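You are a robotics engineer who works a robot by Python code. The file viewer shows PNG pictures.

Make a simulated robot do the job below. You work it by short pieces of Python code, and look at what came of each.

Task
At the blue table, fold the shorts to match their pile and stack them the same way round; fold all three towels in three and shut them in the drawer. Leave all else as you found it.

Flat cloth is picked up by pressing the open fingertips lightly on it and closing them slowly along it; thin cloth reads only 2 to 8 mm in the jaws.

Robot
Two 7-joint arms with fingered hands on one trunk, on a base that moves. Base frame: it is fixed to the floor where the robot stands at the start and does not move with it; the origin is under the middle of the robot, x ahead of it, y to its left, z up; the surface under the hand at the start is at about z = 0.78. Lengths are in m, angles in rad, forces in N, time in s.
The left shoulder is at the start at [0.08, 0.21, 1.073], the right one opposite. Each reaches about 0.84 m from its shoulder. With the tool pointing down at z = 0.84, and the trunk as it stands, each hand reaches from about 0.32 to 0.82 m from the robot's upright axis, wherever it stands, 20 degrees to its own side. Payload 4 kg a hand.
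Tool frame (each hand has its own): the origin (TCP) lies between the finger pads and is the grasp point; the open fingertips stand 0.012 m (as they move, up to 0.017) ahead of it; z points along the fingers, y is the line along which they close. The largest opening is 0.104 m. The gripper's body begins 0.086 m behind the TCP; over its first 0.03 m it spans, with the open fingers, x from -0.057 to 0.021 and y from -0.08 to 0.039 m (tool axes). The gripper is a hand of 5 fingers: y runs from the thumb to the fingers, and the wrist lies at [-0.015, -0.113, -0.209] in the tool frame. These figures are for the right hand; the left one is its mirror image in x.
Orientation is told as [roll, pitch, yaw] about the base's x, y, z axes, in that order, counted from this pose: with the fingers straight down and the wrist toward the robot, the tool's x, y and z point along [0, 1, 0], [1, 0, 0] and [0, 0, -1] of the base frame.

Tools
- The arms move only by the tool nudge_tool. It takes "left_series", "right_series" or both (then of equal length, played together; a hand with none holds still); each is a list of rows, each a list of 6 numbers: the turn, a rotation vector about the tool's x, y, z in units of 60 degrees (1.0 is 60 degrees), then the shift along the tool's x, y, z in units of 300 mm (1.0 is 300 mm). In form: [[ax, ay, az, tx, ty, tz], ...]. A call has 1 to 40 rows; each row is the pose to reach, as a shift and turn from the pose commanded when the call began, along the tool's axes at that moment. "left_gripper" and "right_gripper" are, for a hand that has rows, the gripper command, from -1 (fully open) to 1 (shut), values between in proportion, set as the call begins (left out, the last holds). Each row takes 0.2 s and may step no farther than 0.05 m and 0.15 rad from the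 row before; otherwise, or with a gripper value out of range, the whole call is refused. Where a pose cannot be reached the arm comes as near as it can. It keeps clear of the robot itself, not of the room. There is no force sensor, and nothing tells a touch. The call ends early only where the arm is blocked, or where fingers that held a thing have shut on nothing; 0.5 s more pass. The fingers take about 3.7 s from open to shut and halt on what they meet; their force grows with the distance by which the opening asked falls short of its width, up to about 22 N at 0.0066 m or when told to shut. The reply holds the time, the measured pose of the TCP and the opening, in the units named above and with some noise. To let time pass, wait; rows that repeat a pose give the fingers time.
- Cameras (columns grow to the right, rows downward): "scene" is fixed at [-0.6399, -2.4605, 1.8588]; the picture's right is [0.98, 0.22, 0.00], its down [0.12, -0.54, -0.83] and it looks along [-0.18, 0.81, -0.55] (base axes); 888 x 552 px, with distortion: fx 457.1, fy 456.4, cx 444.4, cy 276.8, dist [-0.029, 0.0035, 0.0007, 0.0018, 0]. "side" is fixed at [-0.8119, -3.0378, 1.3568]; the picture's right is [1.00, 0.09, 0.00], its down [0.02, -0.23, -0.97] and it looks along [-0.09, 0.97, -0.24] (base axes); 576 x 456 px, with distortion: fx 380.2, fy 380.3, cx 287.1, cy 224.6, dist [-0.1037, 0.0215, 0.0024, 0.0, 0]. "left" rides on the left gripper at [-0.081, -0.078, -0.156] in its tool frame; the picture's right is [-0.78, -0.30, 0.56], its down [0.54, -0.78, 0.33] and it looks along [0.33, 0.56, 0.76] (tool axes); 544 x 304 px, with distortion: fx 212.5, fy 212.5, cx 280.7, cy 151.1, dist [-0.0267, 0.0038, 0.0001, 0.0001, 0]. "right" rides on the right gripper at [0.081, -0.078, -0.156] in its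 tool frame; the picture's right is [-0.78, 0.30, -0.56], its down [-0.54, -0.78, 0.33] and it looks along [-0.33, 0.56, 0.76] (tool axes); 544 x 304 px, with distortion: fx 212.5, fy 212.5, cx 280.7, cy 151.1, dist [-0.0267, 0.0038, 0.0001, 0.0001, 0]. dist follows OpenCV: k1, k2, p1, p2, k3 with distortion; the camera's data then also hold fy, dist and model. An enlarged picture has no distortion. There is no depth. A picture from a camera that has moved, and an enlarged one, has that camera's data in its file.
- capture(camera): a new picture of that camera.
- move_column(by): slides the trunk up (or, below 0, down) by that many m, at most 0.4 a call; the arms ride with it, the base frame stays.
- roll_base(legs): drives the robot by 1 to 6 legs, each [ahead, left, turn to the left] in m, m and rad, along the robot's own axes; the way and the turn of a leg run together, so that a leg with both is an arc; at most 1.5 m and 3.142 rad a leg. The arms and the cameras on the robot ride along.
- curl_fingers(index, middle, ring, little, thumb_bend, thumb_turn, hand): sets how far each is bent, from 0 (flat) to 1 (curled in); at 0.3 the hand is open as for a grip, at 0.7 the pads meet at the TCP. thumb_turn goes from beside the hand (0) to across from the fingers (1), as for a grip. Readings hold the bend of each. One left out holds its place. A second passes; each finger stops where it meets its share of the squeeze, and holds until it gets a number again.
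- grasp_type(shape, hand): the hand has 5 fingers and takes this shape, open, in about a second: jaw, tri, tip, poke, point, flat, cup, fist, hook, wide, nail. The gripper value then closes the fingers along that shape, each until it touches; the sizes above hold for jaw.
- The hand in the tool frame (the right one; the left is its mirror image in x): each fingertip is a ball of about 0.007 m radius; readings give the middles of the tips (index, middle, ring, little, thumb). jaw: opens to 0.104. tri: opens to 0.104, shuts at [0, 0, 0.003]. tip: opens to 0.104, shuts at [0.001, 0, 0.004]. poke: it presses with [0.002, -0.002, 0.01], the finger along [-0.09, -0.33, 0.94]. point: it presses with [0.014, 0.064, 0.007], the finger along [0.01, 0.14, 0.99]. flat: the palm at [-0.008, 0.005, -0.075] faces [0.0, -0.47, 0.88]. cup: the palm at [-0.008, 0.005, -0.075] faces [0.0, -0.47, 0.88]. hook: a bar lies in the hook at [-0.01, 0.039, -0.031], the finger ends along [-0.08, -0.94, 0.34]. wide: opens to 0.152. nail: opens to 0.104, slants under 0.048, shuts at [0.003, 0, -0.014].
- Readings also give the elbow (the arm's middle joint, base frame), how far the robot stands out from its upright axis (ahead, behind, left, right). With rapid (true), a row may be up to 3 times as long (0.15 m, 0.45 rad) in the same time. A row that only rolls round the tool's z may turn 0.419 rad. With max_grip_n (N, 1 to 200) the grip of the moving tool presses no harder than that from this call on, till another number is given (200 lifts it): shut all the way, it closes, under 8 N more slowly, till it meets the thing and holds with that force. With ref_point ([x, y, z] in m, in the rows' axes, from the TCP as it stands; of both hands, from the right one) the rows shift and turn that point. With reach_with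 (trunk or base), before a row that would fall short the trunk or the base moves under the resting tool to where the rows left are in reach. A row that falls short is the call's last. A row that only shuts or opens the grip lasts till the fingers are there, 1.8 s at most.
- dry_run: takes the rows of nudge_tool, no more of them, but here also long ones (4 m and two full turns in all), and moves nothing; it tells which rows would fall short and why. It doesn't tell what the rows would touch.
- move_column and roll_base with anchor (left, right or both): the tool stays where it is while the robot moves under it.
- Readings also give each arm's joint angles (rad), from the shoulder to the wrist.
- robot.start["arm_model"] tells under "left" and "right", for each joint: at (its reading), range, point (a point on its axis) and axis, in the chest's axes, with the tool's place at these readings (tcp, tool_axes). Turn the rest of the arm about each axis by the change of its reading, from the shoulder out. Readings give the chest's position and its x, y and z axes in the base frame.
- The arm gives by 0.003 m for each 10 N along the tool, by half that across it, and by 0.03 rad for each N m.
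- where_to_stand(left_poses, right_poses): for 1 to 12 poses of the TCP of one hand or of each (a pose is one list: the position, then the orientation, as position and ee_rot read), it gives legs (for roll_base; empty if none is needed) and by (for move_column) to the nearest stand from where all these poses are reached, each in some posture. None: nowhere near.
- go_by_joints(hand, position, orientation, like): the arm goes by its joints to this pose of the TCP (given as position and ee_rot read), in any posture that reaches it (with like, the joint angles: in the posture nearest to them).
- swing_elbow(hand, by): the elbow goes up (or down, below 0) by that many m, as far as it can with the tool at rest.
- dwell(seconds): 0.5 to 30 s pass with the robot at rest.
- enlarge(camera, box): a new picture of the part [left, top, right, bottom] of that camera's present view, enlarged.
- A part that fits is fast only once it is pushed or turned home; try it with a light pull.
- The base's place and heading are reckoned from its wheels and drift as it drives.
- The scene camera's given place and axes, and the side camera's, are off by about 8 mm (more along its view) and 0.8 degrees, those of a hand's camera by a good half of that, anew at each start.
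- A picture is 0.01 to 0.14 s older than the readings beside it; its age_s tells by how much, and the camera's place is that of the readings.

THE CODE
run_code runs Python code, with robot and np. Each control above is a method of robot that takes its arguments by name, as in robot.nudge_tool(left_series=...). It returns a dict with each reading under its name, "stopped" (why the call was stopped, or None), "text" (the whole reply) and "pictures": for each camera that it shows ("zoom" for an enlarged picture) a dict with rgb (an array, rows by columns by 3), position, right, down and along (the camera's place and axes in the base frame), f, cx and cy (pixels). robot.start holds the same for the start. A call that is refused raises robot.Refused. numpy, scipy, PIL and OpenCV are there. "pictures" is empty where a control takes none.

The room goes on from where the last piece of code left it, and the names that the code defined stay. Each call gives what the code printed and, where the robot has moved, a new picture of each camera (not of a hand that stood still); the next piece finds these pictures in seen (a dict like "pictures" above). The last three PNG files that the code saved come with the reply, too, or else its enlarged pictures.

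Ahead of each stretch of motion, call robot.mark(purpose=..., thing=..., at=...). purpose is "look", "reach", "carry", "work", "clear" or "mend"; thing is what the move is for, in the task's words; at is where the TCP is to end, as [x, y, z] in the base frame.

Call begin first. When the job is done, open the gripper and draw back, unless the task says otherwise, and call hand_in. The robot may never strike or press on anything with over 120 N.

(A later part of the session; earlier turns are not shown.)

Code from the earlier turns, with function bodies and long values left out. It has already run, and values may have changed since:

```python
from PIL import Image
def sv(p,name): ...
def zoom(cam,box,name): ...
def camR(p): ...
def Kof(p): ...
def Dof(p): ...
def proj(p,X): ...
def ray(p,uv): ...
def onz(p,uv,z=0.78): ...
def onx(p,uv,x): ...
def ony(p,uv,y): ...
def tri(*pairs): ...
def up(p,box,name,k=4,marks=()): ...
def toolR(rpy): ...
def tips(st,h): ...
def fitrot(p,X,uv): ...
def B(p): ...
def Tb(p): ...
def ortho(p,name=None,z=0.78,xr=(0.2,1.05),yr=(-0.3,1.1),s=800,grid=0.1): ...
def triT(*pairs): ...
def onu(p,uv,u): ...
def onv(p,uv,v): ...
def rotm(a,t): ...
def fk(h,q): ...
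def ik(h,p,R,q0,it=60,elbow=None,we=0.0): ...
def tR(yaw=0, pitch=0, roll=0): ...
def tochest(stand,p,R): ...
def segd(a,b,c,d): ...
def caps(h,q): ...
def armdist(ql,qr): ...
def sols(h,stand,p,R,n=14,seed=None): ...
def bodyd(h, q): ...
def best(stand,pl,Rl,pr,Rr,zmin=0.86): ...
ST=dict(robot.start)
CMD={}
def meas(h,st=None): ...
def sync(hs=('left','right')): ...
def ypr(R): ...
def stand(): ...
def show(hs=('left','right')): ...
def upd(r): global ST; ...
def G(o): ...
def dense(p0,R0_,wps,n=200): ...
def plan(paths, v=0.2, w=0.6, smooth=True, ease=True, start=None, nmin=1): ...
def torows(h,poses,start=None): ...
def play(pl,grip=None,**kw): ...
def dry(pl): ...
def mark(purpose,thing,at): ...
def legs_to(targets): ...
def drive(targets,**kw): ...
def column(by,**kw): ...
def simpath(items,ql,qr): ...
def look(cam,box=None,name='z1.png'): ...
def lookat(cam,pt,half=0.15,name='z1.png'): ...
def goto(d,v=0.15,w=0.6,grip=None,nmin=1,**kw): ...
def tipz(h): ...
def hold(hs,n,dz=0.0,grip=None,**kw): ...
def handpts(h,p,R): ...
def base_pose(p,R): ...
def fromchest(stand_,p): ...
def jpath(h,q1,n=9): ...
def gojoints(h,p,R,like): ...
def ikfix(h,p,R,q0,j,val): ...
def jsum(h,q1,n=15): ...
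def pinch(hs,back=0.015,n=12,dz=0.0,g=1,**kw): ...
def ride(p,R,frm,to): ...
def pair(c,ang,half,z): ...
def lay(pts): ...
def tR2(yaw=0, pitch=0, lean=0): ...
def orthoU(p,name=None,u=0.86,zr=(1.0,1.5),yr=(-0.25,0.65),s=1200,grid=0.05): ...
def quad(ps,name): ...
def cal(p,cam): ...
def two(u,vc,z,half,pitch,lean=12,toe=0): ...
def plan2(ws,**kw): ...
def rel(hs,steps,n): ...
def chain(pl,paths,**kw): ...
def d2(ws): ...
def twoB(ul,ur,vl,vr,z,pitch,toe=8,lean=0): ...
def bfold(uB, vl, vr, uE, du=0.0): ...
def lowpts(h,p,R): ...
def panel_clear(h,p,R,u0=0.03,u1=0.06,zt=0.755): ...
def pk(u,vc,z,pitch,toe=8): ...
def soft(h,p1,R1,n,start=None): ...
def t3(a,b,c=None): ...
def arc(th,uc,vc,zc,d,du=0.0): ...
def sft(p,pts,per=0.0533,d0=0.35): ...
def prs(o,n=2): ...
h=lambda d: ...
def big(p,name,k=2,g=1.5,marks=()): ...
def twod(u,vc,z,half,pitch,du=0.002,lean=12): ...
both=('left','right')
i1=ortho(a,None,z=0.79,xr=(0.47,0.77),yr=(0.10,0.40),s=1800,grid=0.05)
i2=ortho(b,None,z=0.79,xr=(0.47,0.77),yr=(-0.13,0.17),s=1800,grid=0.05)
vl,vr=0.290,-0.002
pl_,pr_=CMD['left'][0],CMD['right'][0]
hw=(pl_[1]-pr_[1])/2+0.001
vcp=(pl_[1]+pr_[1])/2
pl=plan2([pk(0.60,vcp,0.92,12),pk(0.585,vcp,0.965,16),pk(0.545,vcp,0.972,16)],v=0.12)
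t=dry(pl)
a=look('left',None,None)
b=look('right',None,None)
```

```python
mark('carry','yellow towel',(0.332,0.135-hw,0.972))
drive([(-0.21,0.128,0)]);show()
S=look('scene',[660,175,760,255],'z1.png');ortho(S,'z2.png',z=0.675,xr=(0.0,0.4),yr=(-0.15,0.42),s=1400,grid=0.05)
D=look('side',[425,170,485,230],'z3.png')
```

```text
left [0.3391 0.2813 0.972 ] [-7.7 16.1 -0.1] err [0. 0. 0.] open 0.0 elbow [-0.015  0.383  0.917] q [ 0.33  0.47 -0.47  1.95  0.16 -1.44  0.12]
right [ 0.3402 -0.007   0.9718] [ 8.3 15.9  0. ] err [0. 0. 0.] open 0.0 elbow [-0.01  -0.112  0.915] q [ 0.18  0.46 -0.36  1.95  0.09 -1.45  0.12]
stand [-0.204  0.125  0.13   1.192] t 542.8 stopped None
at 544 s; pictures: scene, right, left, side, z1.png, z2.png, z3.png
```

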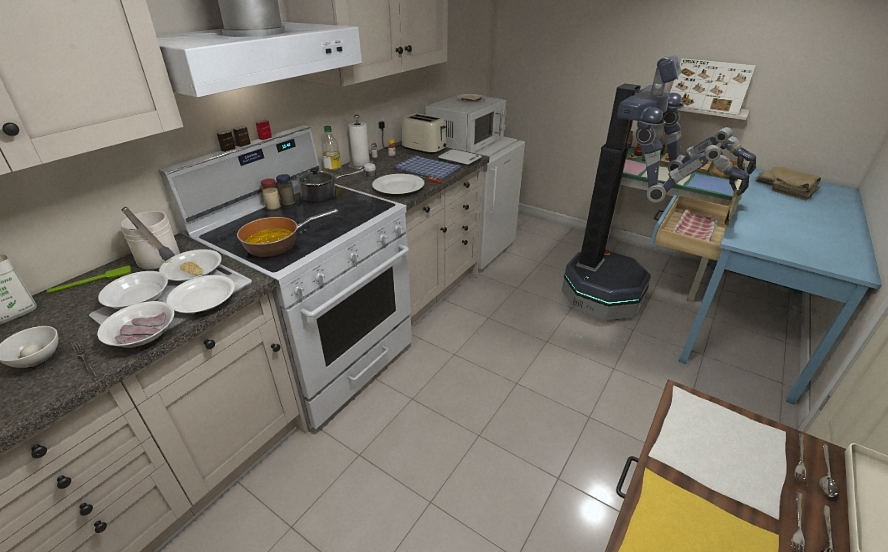

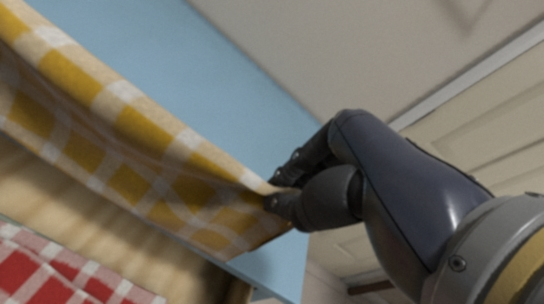

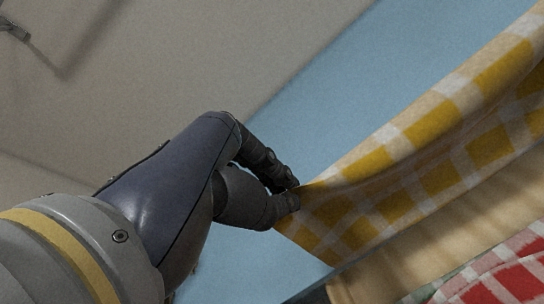

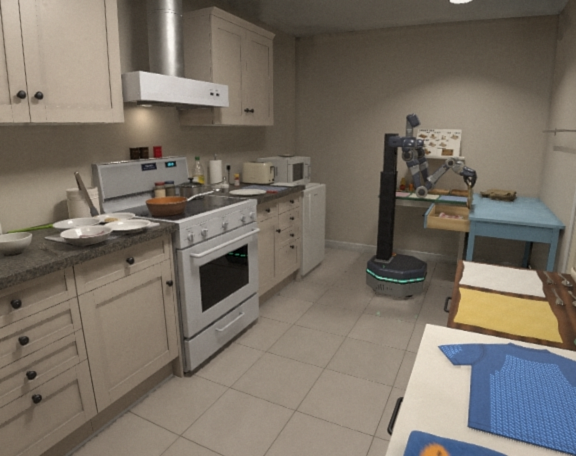

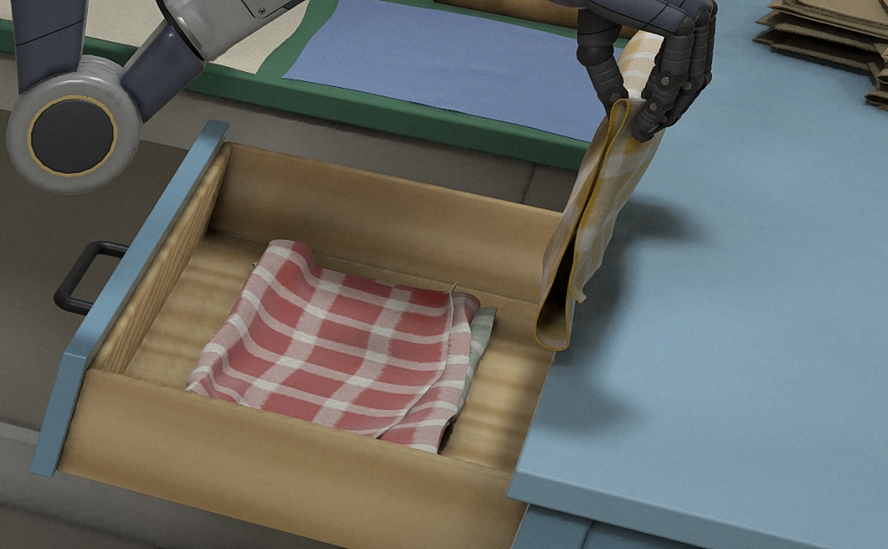

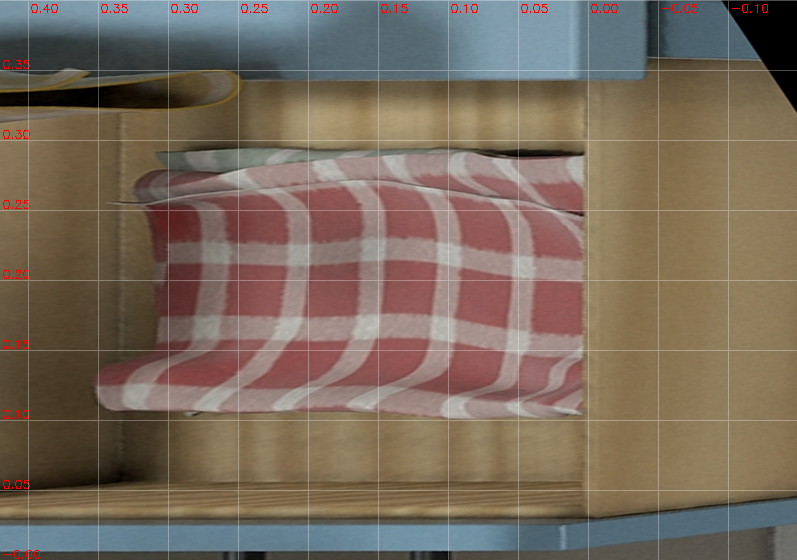

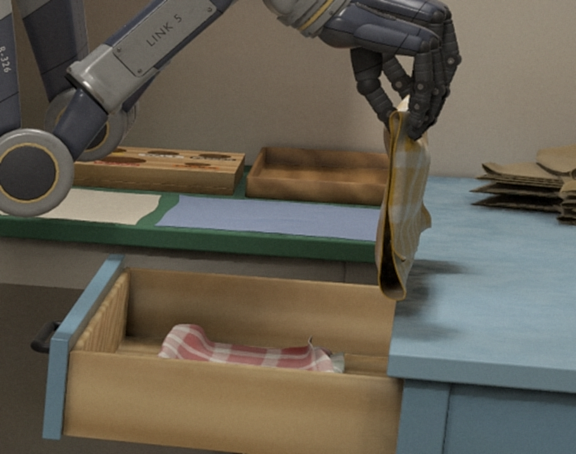

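```python
vc=0.135
ws=[pk(0.305,vc,0.955,15),pk(0.298,vc,0.905,14),pk(0.312,vc,0.852,10),pk(0.283,vc,0.828,6),pk(0.23,vc,0.787,3),pk(0.185,vc,0.741,2),pk(0.156,vc,0.711,2)]
pl=plan2(ws,v=0.1,w=0.5);t=dry(pl);print(len(pl['left']),t[:200])
simpath([(stand(),w[0][0],w[0][1],w[1][0],w[1][1]) for w in ws[-3:]],np.array(ST['left_joint angles']),np.array(ST['right_joint angles']))
if t.startswith('every'):
    mark('carry','yellow towel',(0.156,vc-hw,0.711))
    play(pl);show()
    S=look('scene',[660,175,760,255],'z1.png')
    D=look('side',[425,185,475,230],'z3.png')
```

```text
19 every row is in reach
left fingertips at the last pose, as now bent (base frame): [[0.247, 0.196, 0.707], [0.256, 0.209, 0.707], [0.261, 0.226, 0.71], [0.269, 0.239, 0.723], [0.237, 0.208, 0.706]]
rig
[0.23 0.28 0.79] [ 0.23 -0.01  0.79] err 0.000 0.000 arm 0.092 body 0.149 elz 0.90 0.90 [ 0.5 -0.1 -0.5  1.9  0.  -1.1 -0.1] [ 0.3 -0.1 -0.4  1.9 -0.  -1.1 -0. ]
[0.18 0.28 0.74] [ 0.18 -0.01  0.74] err 0.000 0.000 arm 0.091 body 0.114 elz 0.91 0.91 [ 0.5 -0.3 -0.4  1.9  0.  -0.9 -0.2] [ 0.3 -0.3 -0.4  1.9 -0.1 -0.9 -0.1]
[0.16 0.28 0.71] [ 0.16 -0.01  0.71] err 0.000 0.000 arm 0.091 body 0.094 elz 0.93 0.93 [ 0.5 -0.4 -0.4  1.9  0.  -0.8 -0.3] [ 0.3 -0.4 -0.3  1.9 -0.1 -0.8 -0.1]
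left [0.1554 0.2787 0.7106] [-7.9  2.2  0. ] err [-0.6 -0.5 -0.4] open 0.0 elbow [-0.263  0.282  0.93 ] q [ 0.4  -0.44 -0.34  1.88  0.05 -0.79 -0.31]
right [ 0.155  -0.0092  0.7115] [7.9 1.9 0.1] err [-1.  -0.   0.5] open 0.0 elbow [-0.263 -0.065  0.927] q [ 0.2  -0.42 -0.29  1.88 -0.07 -0.8  -0.08]
stand [-0.204  0.125  0.13   1.192] t 549.5 stopped None
at 550 s; pictures: scene, right, left, side, z1.png, z3.png
```

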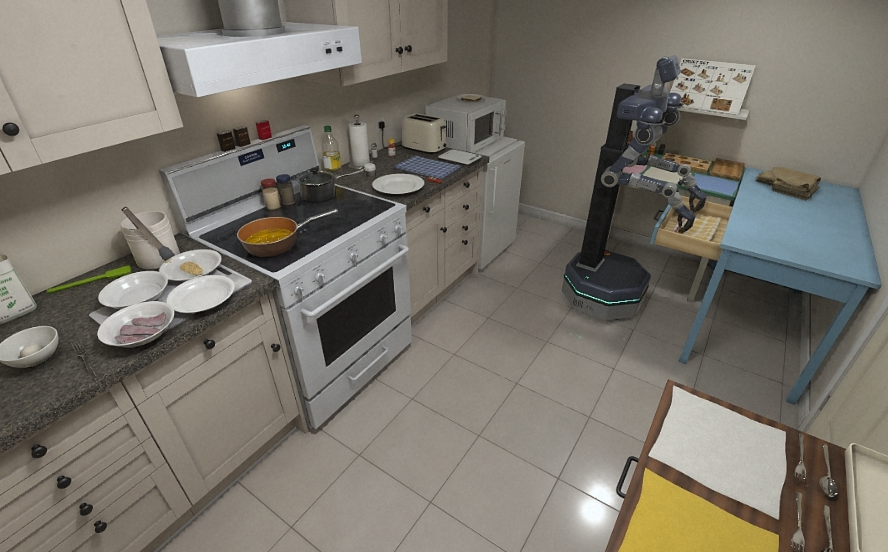

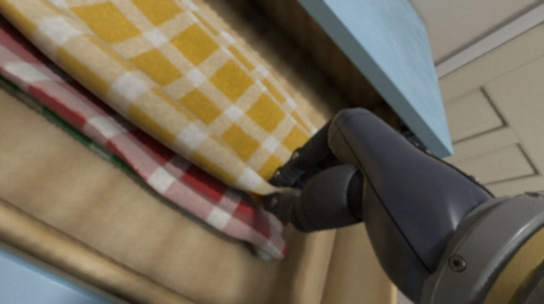

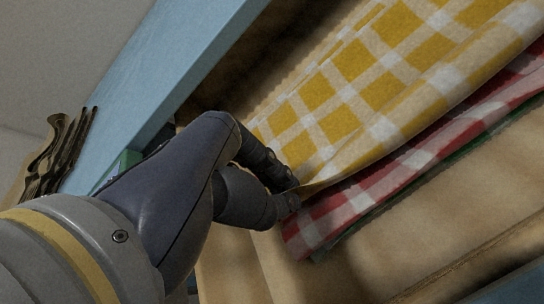

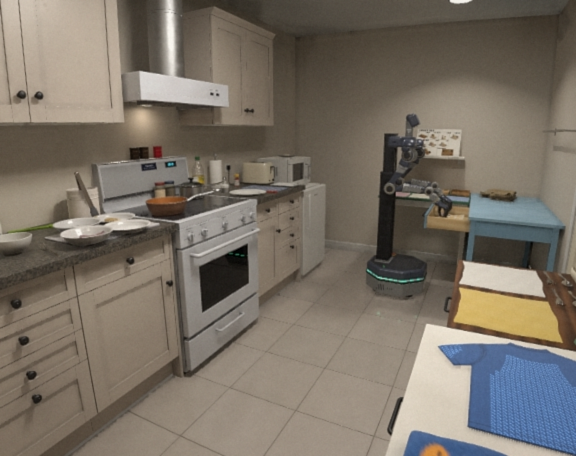

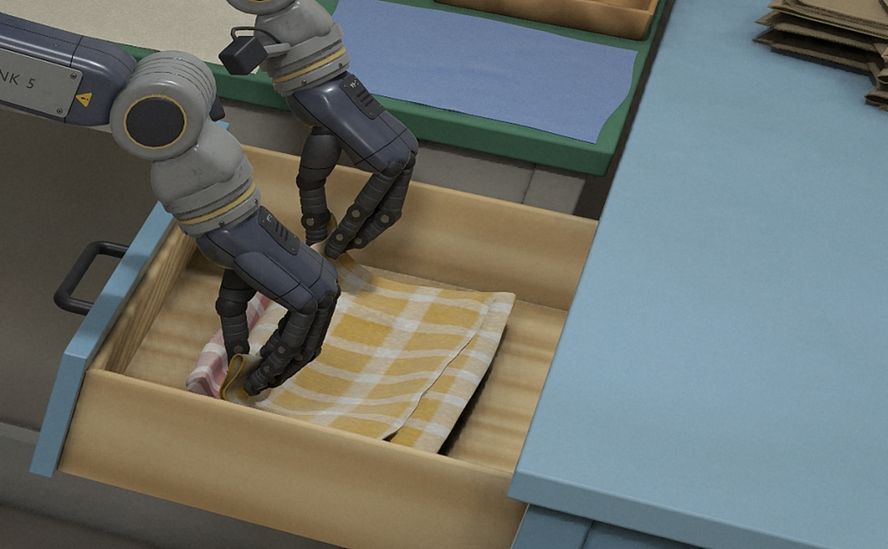

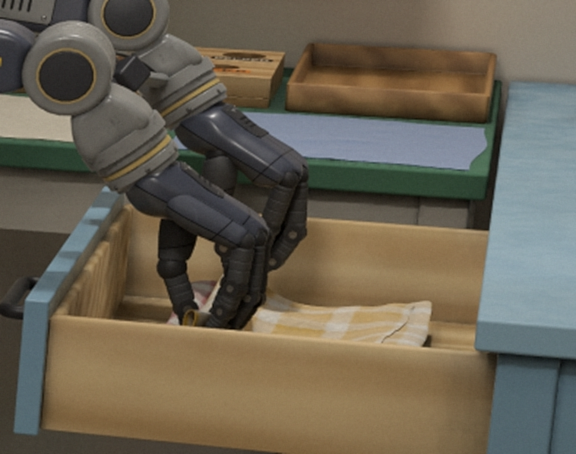

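```python
mark('clear','yellow towel',(0.22,vc-hw,0.85))
pl=rel(both,(-0.005,0,0),5)
pl=chain(pl,d2([pk(0.149,vc,0.74,2),pk(0.165,vc,0.79,4),pk(0.22,vc,0.85,12)]),v=0.1,w=0.5)
t=dry(pl);print(len(pl['left']),t[:100])
if t.startswith('every'):
    play(pl,grip={h_:G(0.048) for h_ in both});show()
    S=look('scene',[660,185,750,255],'z1.png');ortho(S,'z2.png',z=0.69,xr=(0.0,0.4),yr=(-0.15,0.42),s=1400,grid=0.05)
    D=look('side',[425,190,475,230],'z3.png')
```

```text
15 every row is in reach
left fingertips at the last pose, as now bent (base frame): [[0.307, 0.172, 0.
left [0.2195 0.2786 0.8503] [-7.8 12.   0.3] err [-0.5 -0.6  0.3] open 0.0473 elbow [-0.205  0.31   0.904] q [ 0.4  -0.22 -0.45  2.14  0.01 -1.1  -0.15]
right [ 0.219  -0.0096  0.8497] [ 7.9 11.7 -0.1] err [-1.  -0.4 -0.3] open 0.0481 elbow [-0.202 -0.075  0.903] q [ 0.23 -0.2  -0.37  2.14 -0.06 -1.1  -0.02]
stand [-0.204  0.125  0.13   1.193] t 553.3 stopped None
at 553 s; pictures: scene, right, left, side, z1.png, z2.png, z3.png
```

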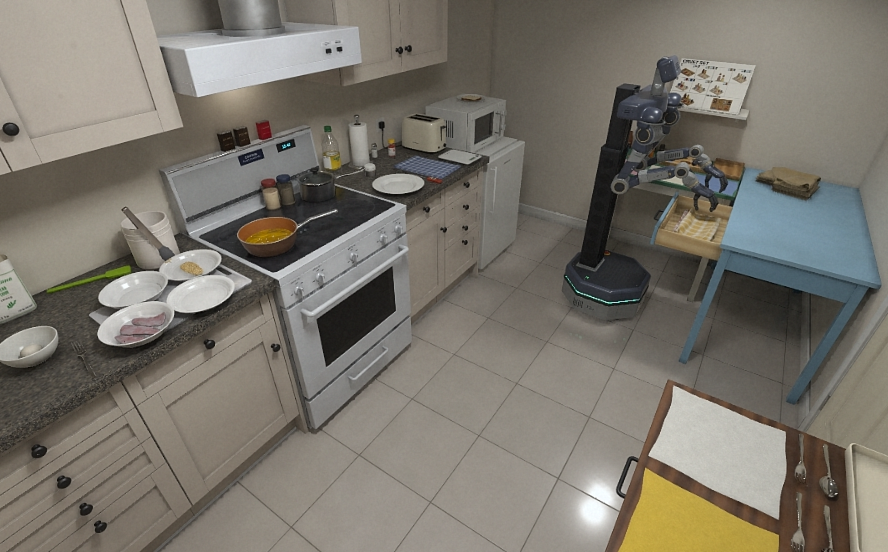

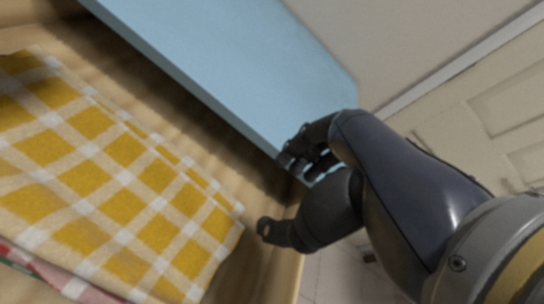

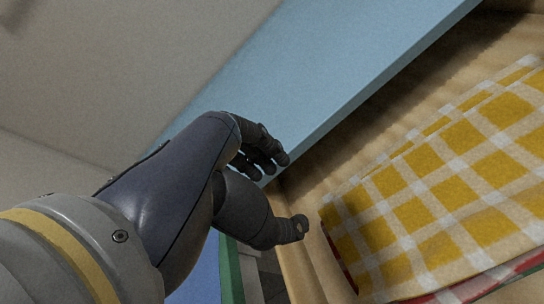

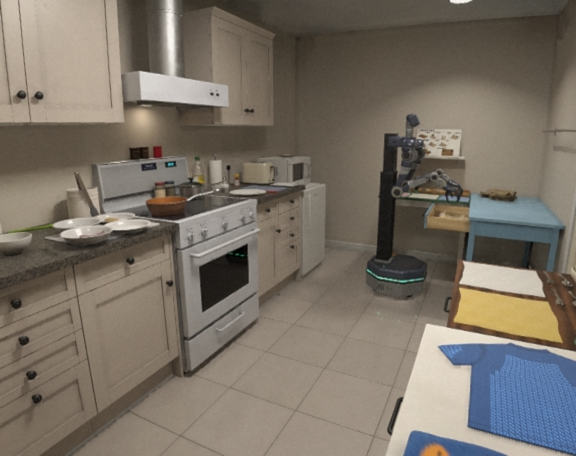

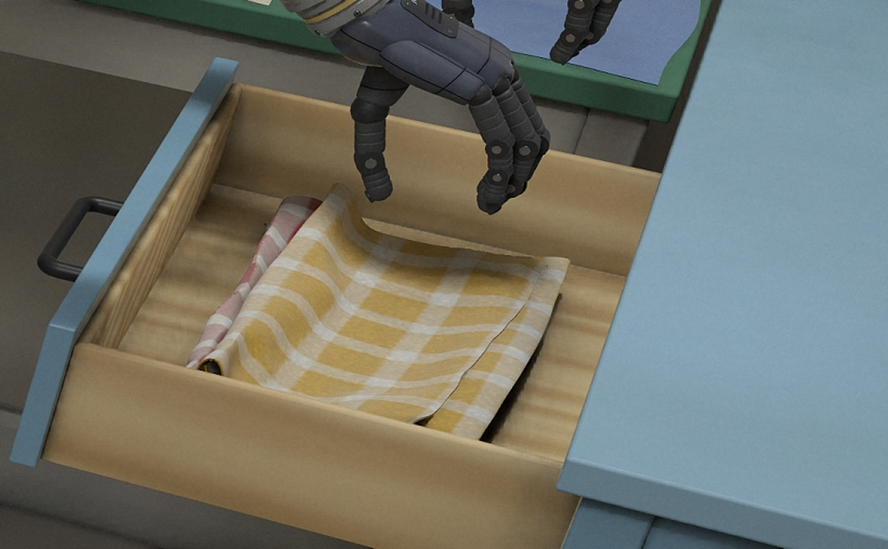

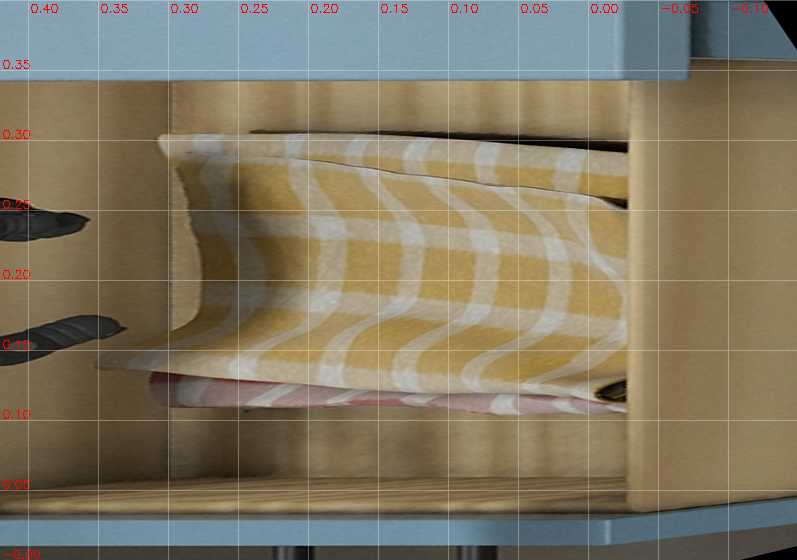

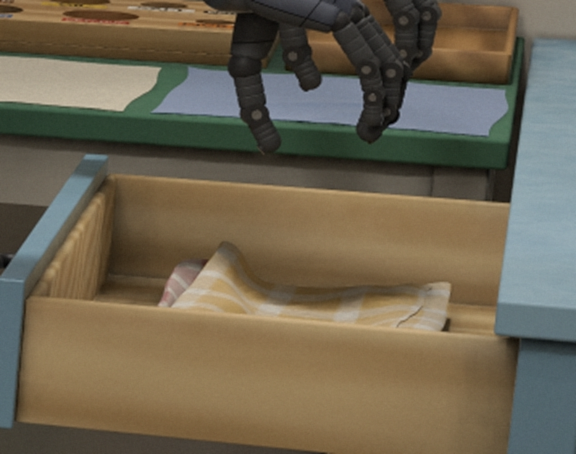

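```python
print('peak',triT((S,(338,184)),(D,(226,242))),onv(S,(338,184),0.30),onv(D,(226,242),0.312))
print('far-left',triT((S,(568,259)),(D,(450,283))))
a=look('left',None,None);b=look('right',None,None)
i1=ortho(a,None,z=0.69,xr=(0.05,0.35),yr=(0.08,0.40),s=1700,grid=0.05);i2=ortho(b,None,z=0.69,xr=(0.05,0.35),yr=(-0.13,0.19),s=1700,grid=0.05)
Image.fromarray(np.hstack([i1,i2])).save('z1.png')
a=look('left',[300,130,544,304],None);big(a,'z2.png',g=1.5)
b=look('right',[0,130,260,304],None);big(b,'z3.png',g=1.2)
```

```text
peak (array([0.14 , 0.344, 0.692]), array([0.0011, 0.0011])) [0.142 0.3   0.71 ] [0.143 0.312 0.698]
far-left (array([0.303, 0.34 , 0.676]), array([0.0007, 0.0007]))
at 553 s; pictures: z1.png, z2.png, z3.png
```

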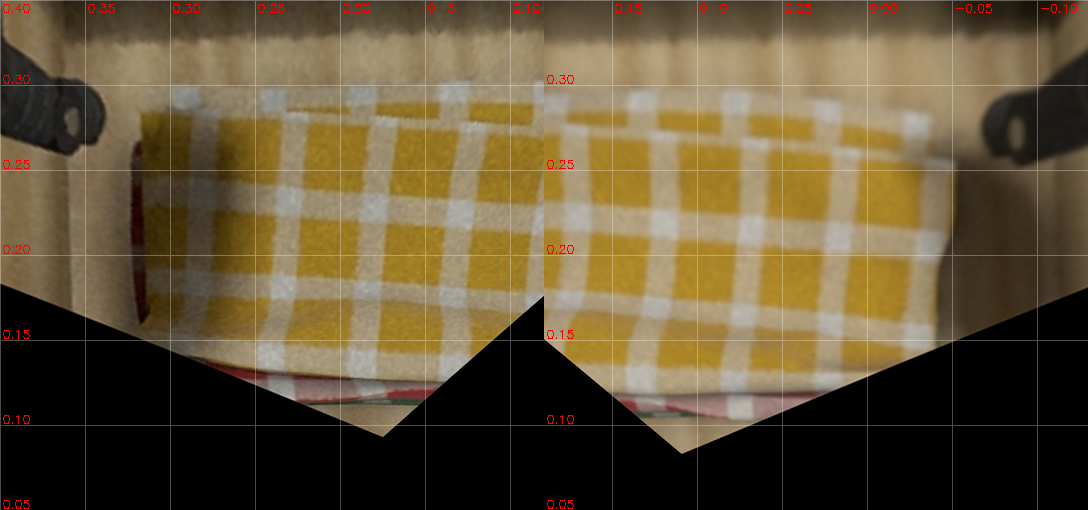

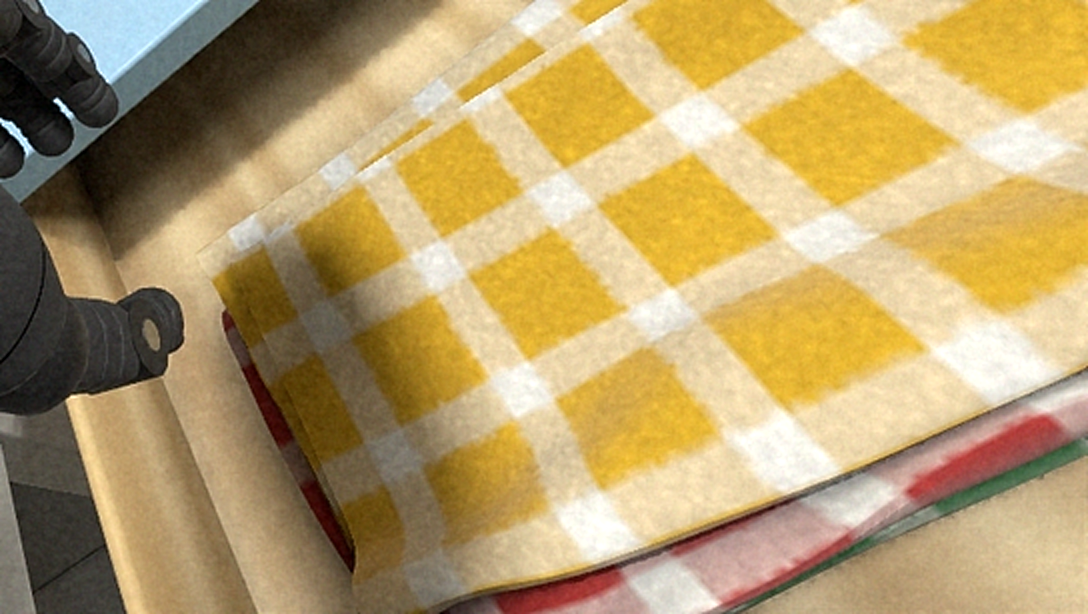

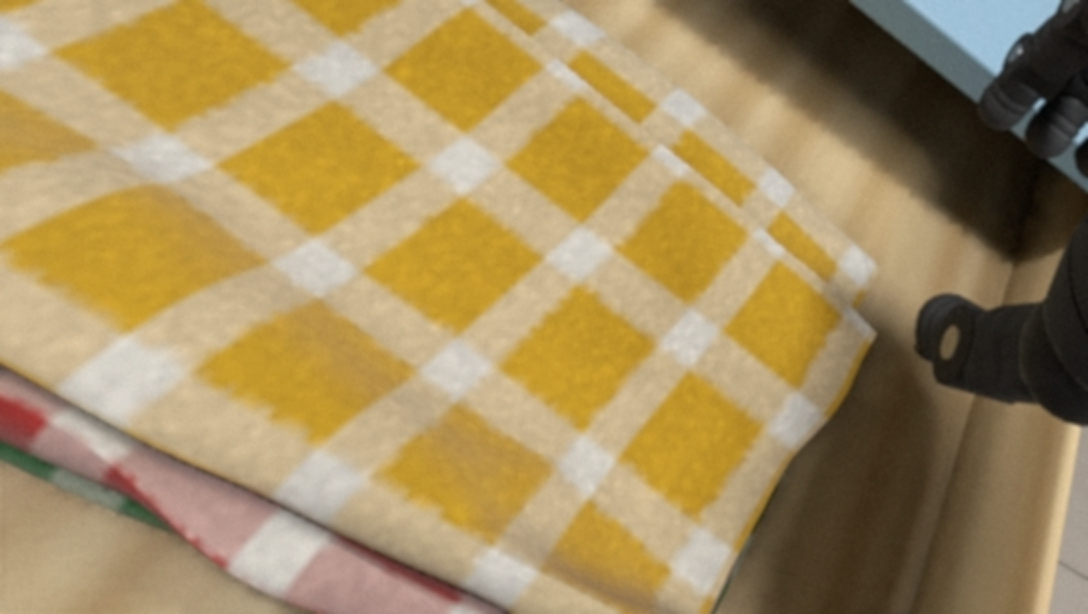

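```python
st0=stand()
for st1 in[(-0.185,0.255,0,1.192),(-0.157,0.273,0,1.192)]:
    pL,RL_=ride(*CMD['left'],st0,st1);pR,RR_=ride(*CMD['right'],st0,st1);print(st1,pL.round(3),pR.round(3))
    ws=[((0.18,0.117,0.848),tR(8,38,0)),((0.10,0.115,0.832),tR(8,61,0)),((0.02,0.118,0.813),tR(8,74,0)),((-0.027,0.12,0.782),tR(8,74,0)),((-0.036,0.122,0.722),tR(8,63,0)),((-0.008,0.127,0.699),tR(4,60,0)),((0.15,0.129,0.699),tR(4,60,0)),((0.324,0.131,0.699),tR(4,60,0))]
    simpath([(st1,pL,RL_,np.array(w[0]),w[1]) for w in ws],np.array(ST['left_joint angles']),np.array(ST['right_joint angles']))
    print([np.round(panel_clear('right',np.array(w[0]),w[1]),3) for w in ws[:6]])
Sh=look('scene',[645,195,690,240],'z1.png');Dh=look('side',[415,195,445,225],'z2.png')
```

```text
(-0.185, 0.255, 0, 1.192) [0.239 0.409 0.849] [0.239 0.12  0.849]
[0.24 0.41 0.85] [0.18 0.12 0.85] err 0.000 0.000 arm 0.149 body 0.127 elz 0.90 0.99 [ 0.4 -0.2 -0.4  2.1  0.  -1.1 -0.2] [-0.  -0.8 -0.1  2.1  0.2 -0.  -0.2]
[0.24 0.41 0.85] [0.1  0.12 0.83] err 0.000 0.000 arm 0.204 body 0.127 elz 0.90 1.03 [ 0.4 -0.2 -0.4  2.1  0.  -1.1 -0.2] [-0.1 -0.9 -0.1  1.7  0.   0.9 -0.1]
[0.24 0.41 0.85] [0.02 0.12 0.81] err 0.000 0.000 arm 0.205 body 0.127 elz 0.90 1.02 [ 0.4 -0.2 -0.4  2.1  0.  -1.1 -0.2] [-0.1 -0.9 -0.1  1.4  0.   1.5 -0.1]
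[0.24 0.41 0.85] [-0.03  0.12  0.78] err 0.000 0.000 arm 0.217 body 0.127 elz 0.90 1.01 [ 0.4 -0.2 -0.4  2.1  0.  -1.1 -0.2] [-0.1 -0.9 -0.2  1.1  0.   1.7 -0.1]
[0.24 0.41 0.85] [-0.04  0.12  0.72] err 0.000 0.000 arm 0.231 body 0.127 elz 0.90 1.00 [ 0.4 -0.2 -0.4  2.1  0.  -1.1 -0.2] [-0.1 -0.8 -0.2  1.   0.   1.6 -0.1]
[0.24 0.41 0.85] [-0.01  0.13  0.7 ] err 0.000 0.000 arm 0.223 body 0.127 elz 0.90 0.99 [ 0.4 -0.2 -0.4  2.1  0.  -1.1 -0.2] [ 0.  -0.8 -0.2  1.   0.   1.5 -0.1]
[0.24 0.41 0.85] [0.15 0.13 0.7 ] err 0.000 0.000 arm 0.257 body 0.127 elz 0.90 0.94 [ 0.4 -0.2 -0.4  2.1  0.  -1.1 -0.2] [ 0.  -0.5 -0.2  1.1  0.1  1.1 -0.1]
[0.24 0.41 0.85] [0.32 0.13 0.7 ] err 0.000 0.000 arm 0.221 body 0.127 elz 0.90 0.89 [ 0.4 -0.2 -0.4  2.1  0.  -1.1 -0.2] [ 0.1 -0.  -0.3  0.9  0.2  0.9 -0.2]
[np.float64(0.092), np.float64(0.033), np.float64(0.025), np.float64(0.054), np.float64(0.042), np.float64(0.013)]
(-0.157, 0.273, 0, 1.192) [0.267 0.427 0.849] [0.267 0.138 0.849]
[0.27 0.43 0.85] [0.18 0.12 0.85] err 0.000 0.000 arm 0.179 body 0.127 elz 0.90 1.02 [ 0.4 -0.2 -0.4  2.1  0.  -1.1 -0.2] [-0.2 -0.9 -0.   2.1  0.3  0.1 -0.3]
[0.27 0.43 0.85] [0.1  0.12 0.83] err 0.000 0.000 arm 0.214 body 0.127 elz 0.90 1.05 [ 0.4 -0.2 -0.4  2.1  0.  -1.1 -0.2] [-0.3 -1.  -0.1  1.7  0.3  1.  -0.2]
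[0.27 0.43 0.85] [0.02 0.12 0.81] err 0.000 0.000 arm 0.220 body 0.127 elz 0.90 1.03 [ 0.4 -0.2 -0.4  2.1  0.  -1.1 -0.2] [-0.3 -0.9 -0.2  1.3  0.2  1.6 -0.2]
[0.27 0.43 0.85] [-0.03  0.12  0.78] err 0.000 0.000 arm 0.236 body 0.127 elz 0.90 1.02 [ 0.4 -0.2 -0.4  2.1  0.  -1.1 -0.2] [-0.3 -0.9 -0.2  1.1  0.2  1.8 -0.2]
[0.27 0.43 0.85] [-0.04  0.12  0.72] err 0.000 0.000 arm 0.250 body 0.127 elz 0.90 1.01 [ 0.4 -0.2 -0.4  2.1  0.  -1.1 -0.2] [-0.2 -0.8 -0.2  1.   0.2  1.6 -0.2]
[0.27 0.43 0.85] [-0.01  0.13  0.7 ] err 0.000 0.000 arm 0.239 body 0.127 elz 0.90 0.99 [ 0.4 -0.2 -0.4  2.1  0.  -1.1 -0.2] [-0.2 -0.8 -0.3  1.   0.2  1.6 -0.2]
[0.27 0.43 0.85] [0.15 0.13 0.7 ] err 0.000 0.000 arm 0.259 body 0.127 elz 0.90 0.95 [ 0.4 -0.2 -0.4  2.1  0.  -1.1 -0.2] [-0.2 -0.6 -0.1  1.1  0.3  1.2 -0.2]
[0.27 0.43 0.85] [0.32 0.13 0.7 ] err 0.000 0.000 arm 0.245 body 0.127 elz 0.90 0.90 [ 0.4 -0.2 -0.4  2.1  0.  -1.1 -0.2] [-0.3 -0.1  0.   0.9  0.2  0.9 -0.1]
[np.float64(0.092), np.float64(0.033), np.float64(0.025), np.float64(0.054), np.float64(0.042), np.float64(0.013)]
at 553 s; pictures: z1.png, z2.png
```

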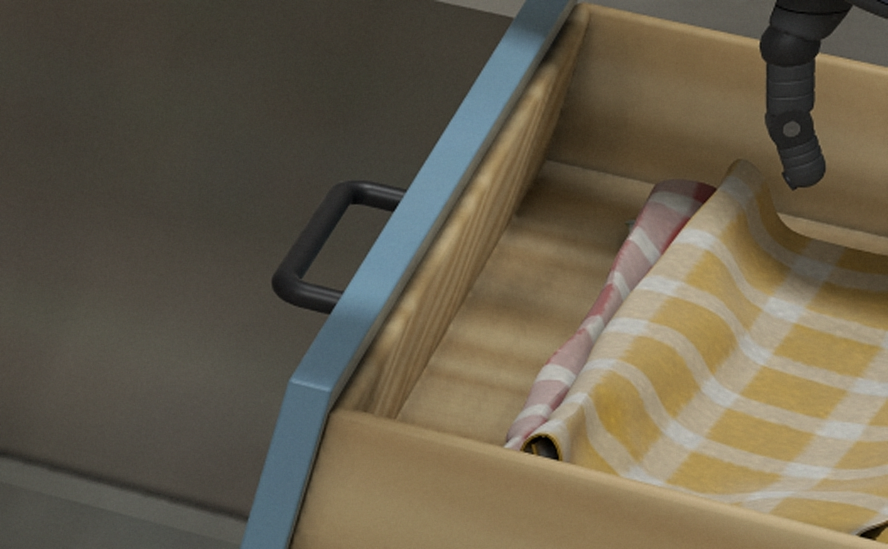

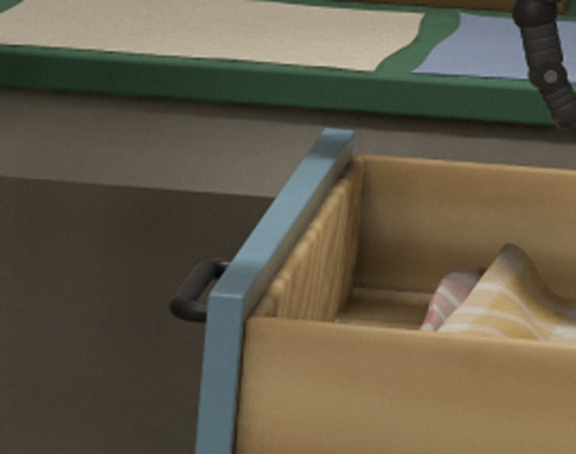

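```python
print('handle ends',onv(Sh,(285,285),0.058-0.013),onv(Dh,(182,308),0.058))
mark('reach','drawer',(-0.008,0.127,0.699))
drive([(-0.178,0.258,0)]);show()
ws=[((0.185,0.118,0.848),tR(8,38,0)),((0.10,0.115,0.836),tR(8,61,0)),((0.02,0.118,0.817),tR(8,74,0)),((-0.029,0.12,0.783),tR(8,74,0)),((-0.038,0.123,0.724),tR(8,63,0))]
pl=plan({'right':ws},v=0.15,w=0.6)
t=dry(chain(pl,{'right':[((-0.008,0.127,0.699),tR(4,60,0)),((0.324,0.131,0.699),tR(4,60,0))]}));print(len(pl['right']),t[:300])
print(min(panel_clear('right',p,R) for p,R in pl['right']))
if t.startswith('every'):
    play(pl,grip={'right':G(0.036)});show()
    b=look('right',None,None);big(b,'z1.png',g=1.3,marks=[(-0.011,v,0.701) for v in(0.058,0.09,0.1225,0.155,0.187)])
    Sh=look('scene',[625,185,690,240],'z2.png');Dh=look('side',[405,190,445,225],'z3.png')
```

```text
handle ends [-0.009  0.045  0.707] [-0.008  0.058  0.695]
left [0.2445 0.4113 0.8496] [-7.7 12.  -0.1] err [0. 0. 0.] open 0.0473 elbow [-0.18   0.441  0.904] q [ 0.4  -0.22 -0.44  2.14  0.03 -1.1  -0.16]
right [0.2446 0.1226 0.8499] [ 8.  12.1  0. ] err [0. 0. 0.] open 0.0481 elbow [-0.178  0.056  0.903] q [ 0.23 -0.21 -0.37  2.14 -0.06 -1.09 -0.03]
stand [-0.182  0.258  0.53   1.193] t 555.0 stopped None
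15 every row is in reach
right fingertips at the last pose, as now bent (base frame): [[0.369, 0.003, 0.724], [0.364, -0.013, 0.724], [0.356, -0.028, 0.727], [0.342, -0.04, 0.734], [0.336, 0.007, 0.67]]
0.028472236491462626
left [0.2433 0.4101 0.8501] [-7.8 12.   0. ] err [-1.1 -1.2  0.5] open 0.0473 elbow [-0.18   0.441  0.904] q [ 0.4  -0.22 -0.44  2.14  0.03 -1.09 -0.16]
right [-0.039   0.1214  0.7239] [ 7.8 63.2  0.3] err [-1.  -1.6 -0.1] open 0.0359 elbow [-0.329  0.007  1.005] q [-0.14 -0.83 -0.22  1.    0.12  1.59 -0.18]
stand [-0.182  0.258  0.53   1.193] t 558.4 stopped None
at 558 s; pictures: scene, right, left, side, z1.png, z2.png, z3.png
```

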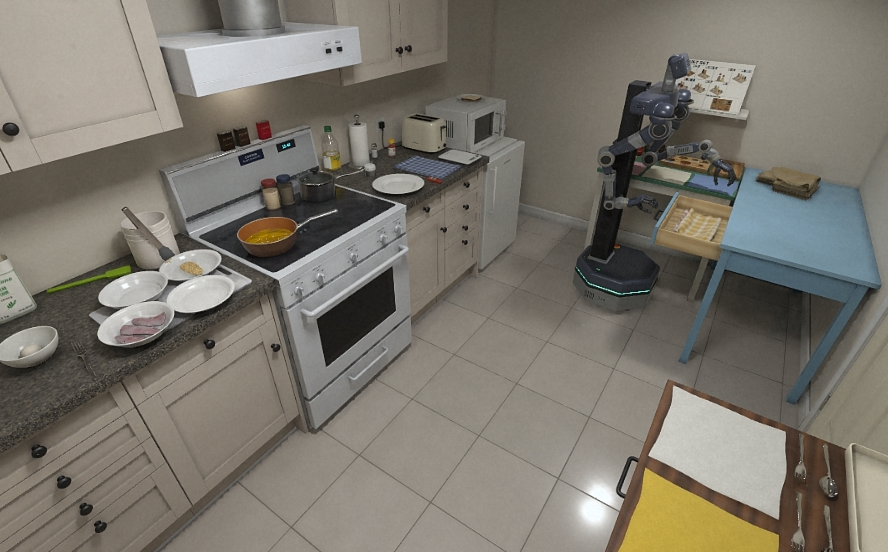

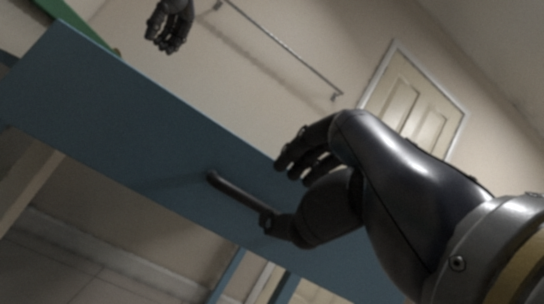

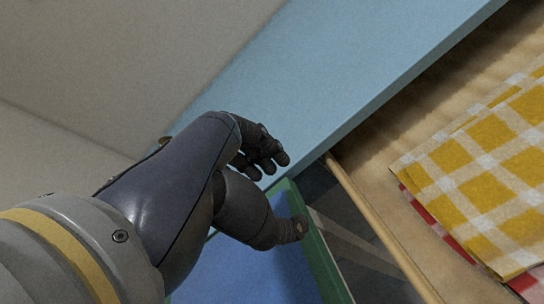

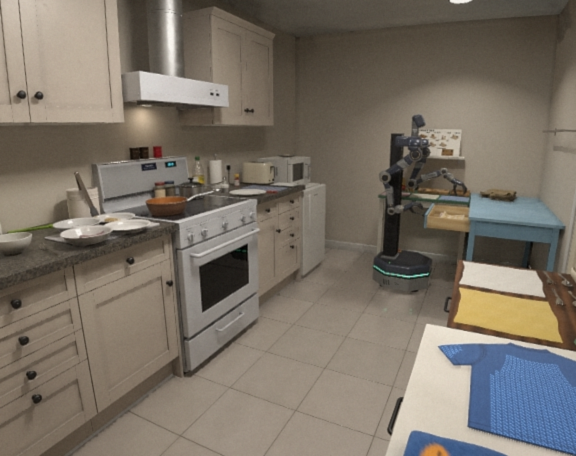

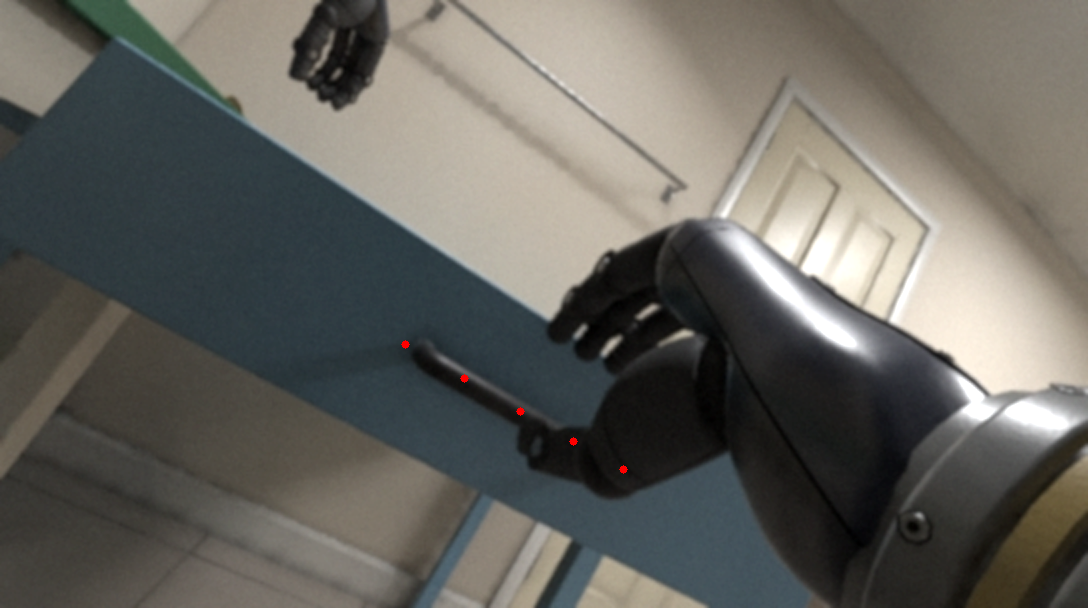

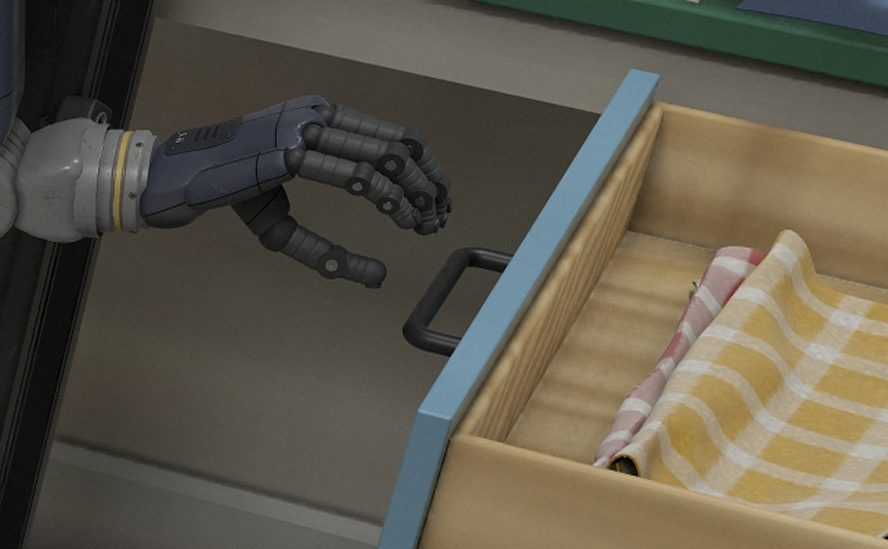

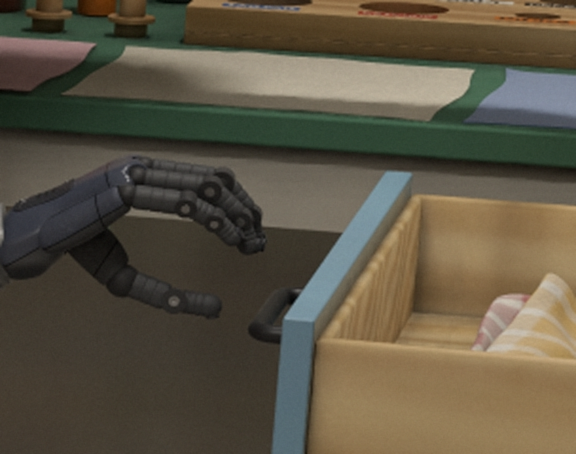

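```python
th=Tb(tips(ST,'right'))[4];print('thumb told',th.round(4))
print('thumb seen',onv(Sh,(373,272),th[1]-0.013),onv(Dh,(209,305),th[1]),triT((Sh,(373,272)),(Dh,(209,305))))
print('bar near end',onv(Sh,(414,332),0.05-0.013),onv(Dh,(259,330),0.05),triT((Sh,(414,332)),(Dh,(259,330))))
print('bar far end',onv(Sh,(463,257),0.178-0.013),onv(Dh,(283,297),0.178),triT((Sh,(463,257)),(Dh,(283,297))))
print('hand cam bar left end',onu(b,(424/2,351/2),-0.011),onu(b,(510/2,406/2),-0.011))
```

```text
thumb told [-0.0484  0.1203  0.6988]
thumb seen [-0.047  0.107  0.71 ] [-0.047  0.12   0.696] (array([-0.053,  0.157,  0.688]), array([0.0008, 0.0008]))
bar near end [-0.008  0.037  0.711] [-0.007  0.05   0.697] (array([-0.013,  0.086,  0.69 ]), array([0.0013, 0.0013]))
bar far end [-0.009  0.165  0.707] [-0.009  0.178  0.694] (array([-0.013,  0.21 ,  0.687]), array([0.001, 0.001]))
hand cam bar left end [-0.011  0.178  0.703] [-0.011  0.129  0.701]
at 558 s; pictures: none, as the robot has not moved
```

```python
Rg=tR(4,60,0)
mark('reach','drawer',(-0.006,0.121,0.699))
play(plan({'right':[((-0.022,0.122,0.709),tR(6,61,0)),((-0.0055,0.122,0.699),Rg)]},v=0.06,w=0.4))
hold(['right'],7,grip={'right':1},max_grip_n=18)
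print('opening',ST['right_opening'])
mark('work','drawer',(0.324,0.127,0.699))
pl={'right':soft('right',(0.305,0.127,0.699),Rg,20)}
t=dry(pl);print(t[:80])
if t.startswith('every') and ST['right_opening']>0.004:
    play(pl);show()
    b=look('right',None,None);big(b,'z1.png',g=1.3)
    Sh=look('scene',[690,195,760,270],'z2.png');Dh=look('side',[445,195,490,235],'z3.png')
```

```text
opening 0.0029
every row is in reach
right fingertips at the last pose, as now bent (base frame
at 563 s; pictures: scene, right, side
```

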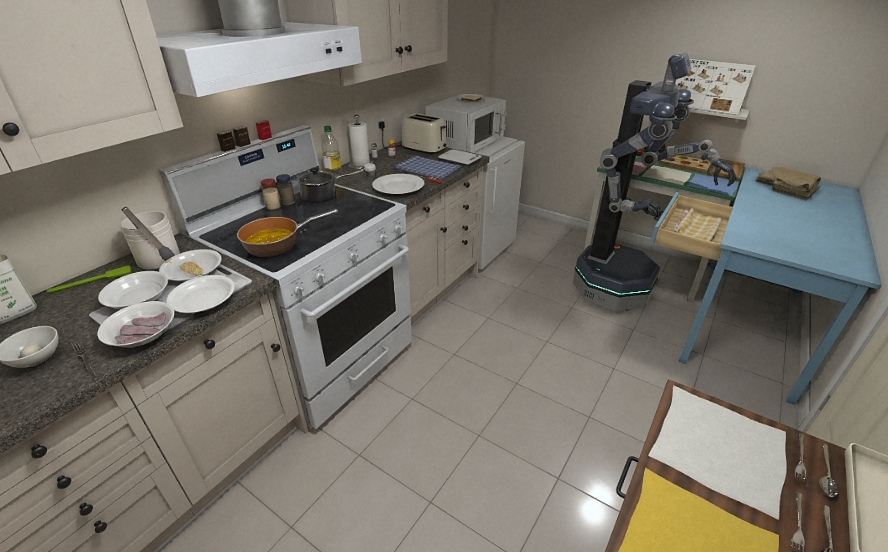

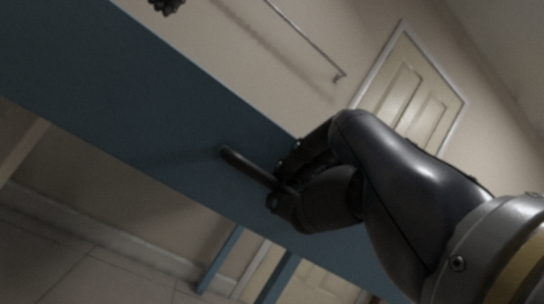

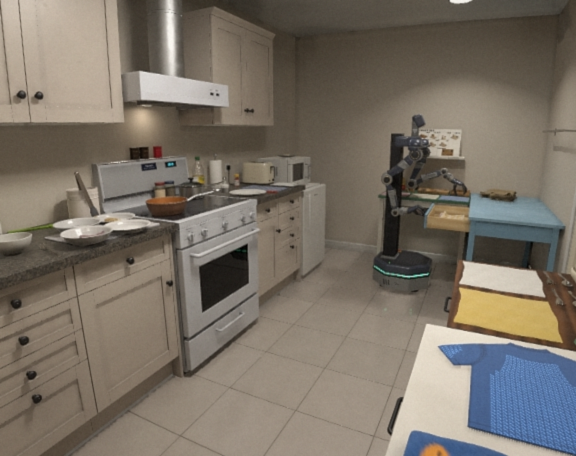

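```python
show();print(Tb(tips(ST,'right')).round(4))
b=look('right',[200,120,360,240],None);big(b,'z1.png',g=1.8)
Sh=look('scene',[635,192,680,228],'z2.png');Dh=look('side',[412,195,440,222],'z3.png')
```

```text
left [0.2438 0.4103 0.8501] [-7.8 12.   0. ] err [-0.7 -1.   0.5] open 0.0473 elbow [-0.18   0.441  0.904] q [ 0.4  -0.22 -0.44  2.14  0.03 -1.09 -0.16]
right [-0.005   0.1208  0.6984] [ 4.3 60.  -0.5] err [ 0.5 -1.2 -0.6] open 0.0029 elbow [-0.318  0.024  0.988] q [-0.07 -0.76 -0.23  0.98  0.16  1.49 -0.2 ]
stand [-0.182  0.258  0.53   1.193] t 563.2 stopped None
[[ 0.000e+00  1.275e-01  7.027e-01]
 [ 7.000e-04  1.101e-01  7.024e-01]
 [ 1.000e-03  9.460e-02  7.063e-01]
 [-9.400e-03  7.690e-02  7.099e-01]
 [-6.600e-03  1.209e-01  6.878e-01]]
at 563 s; pictures: z1.png, z2.png, z3.png
```

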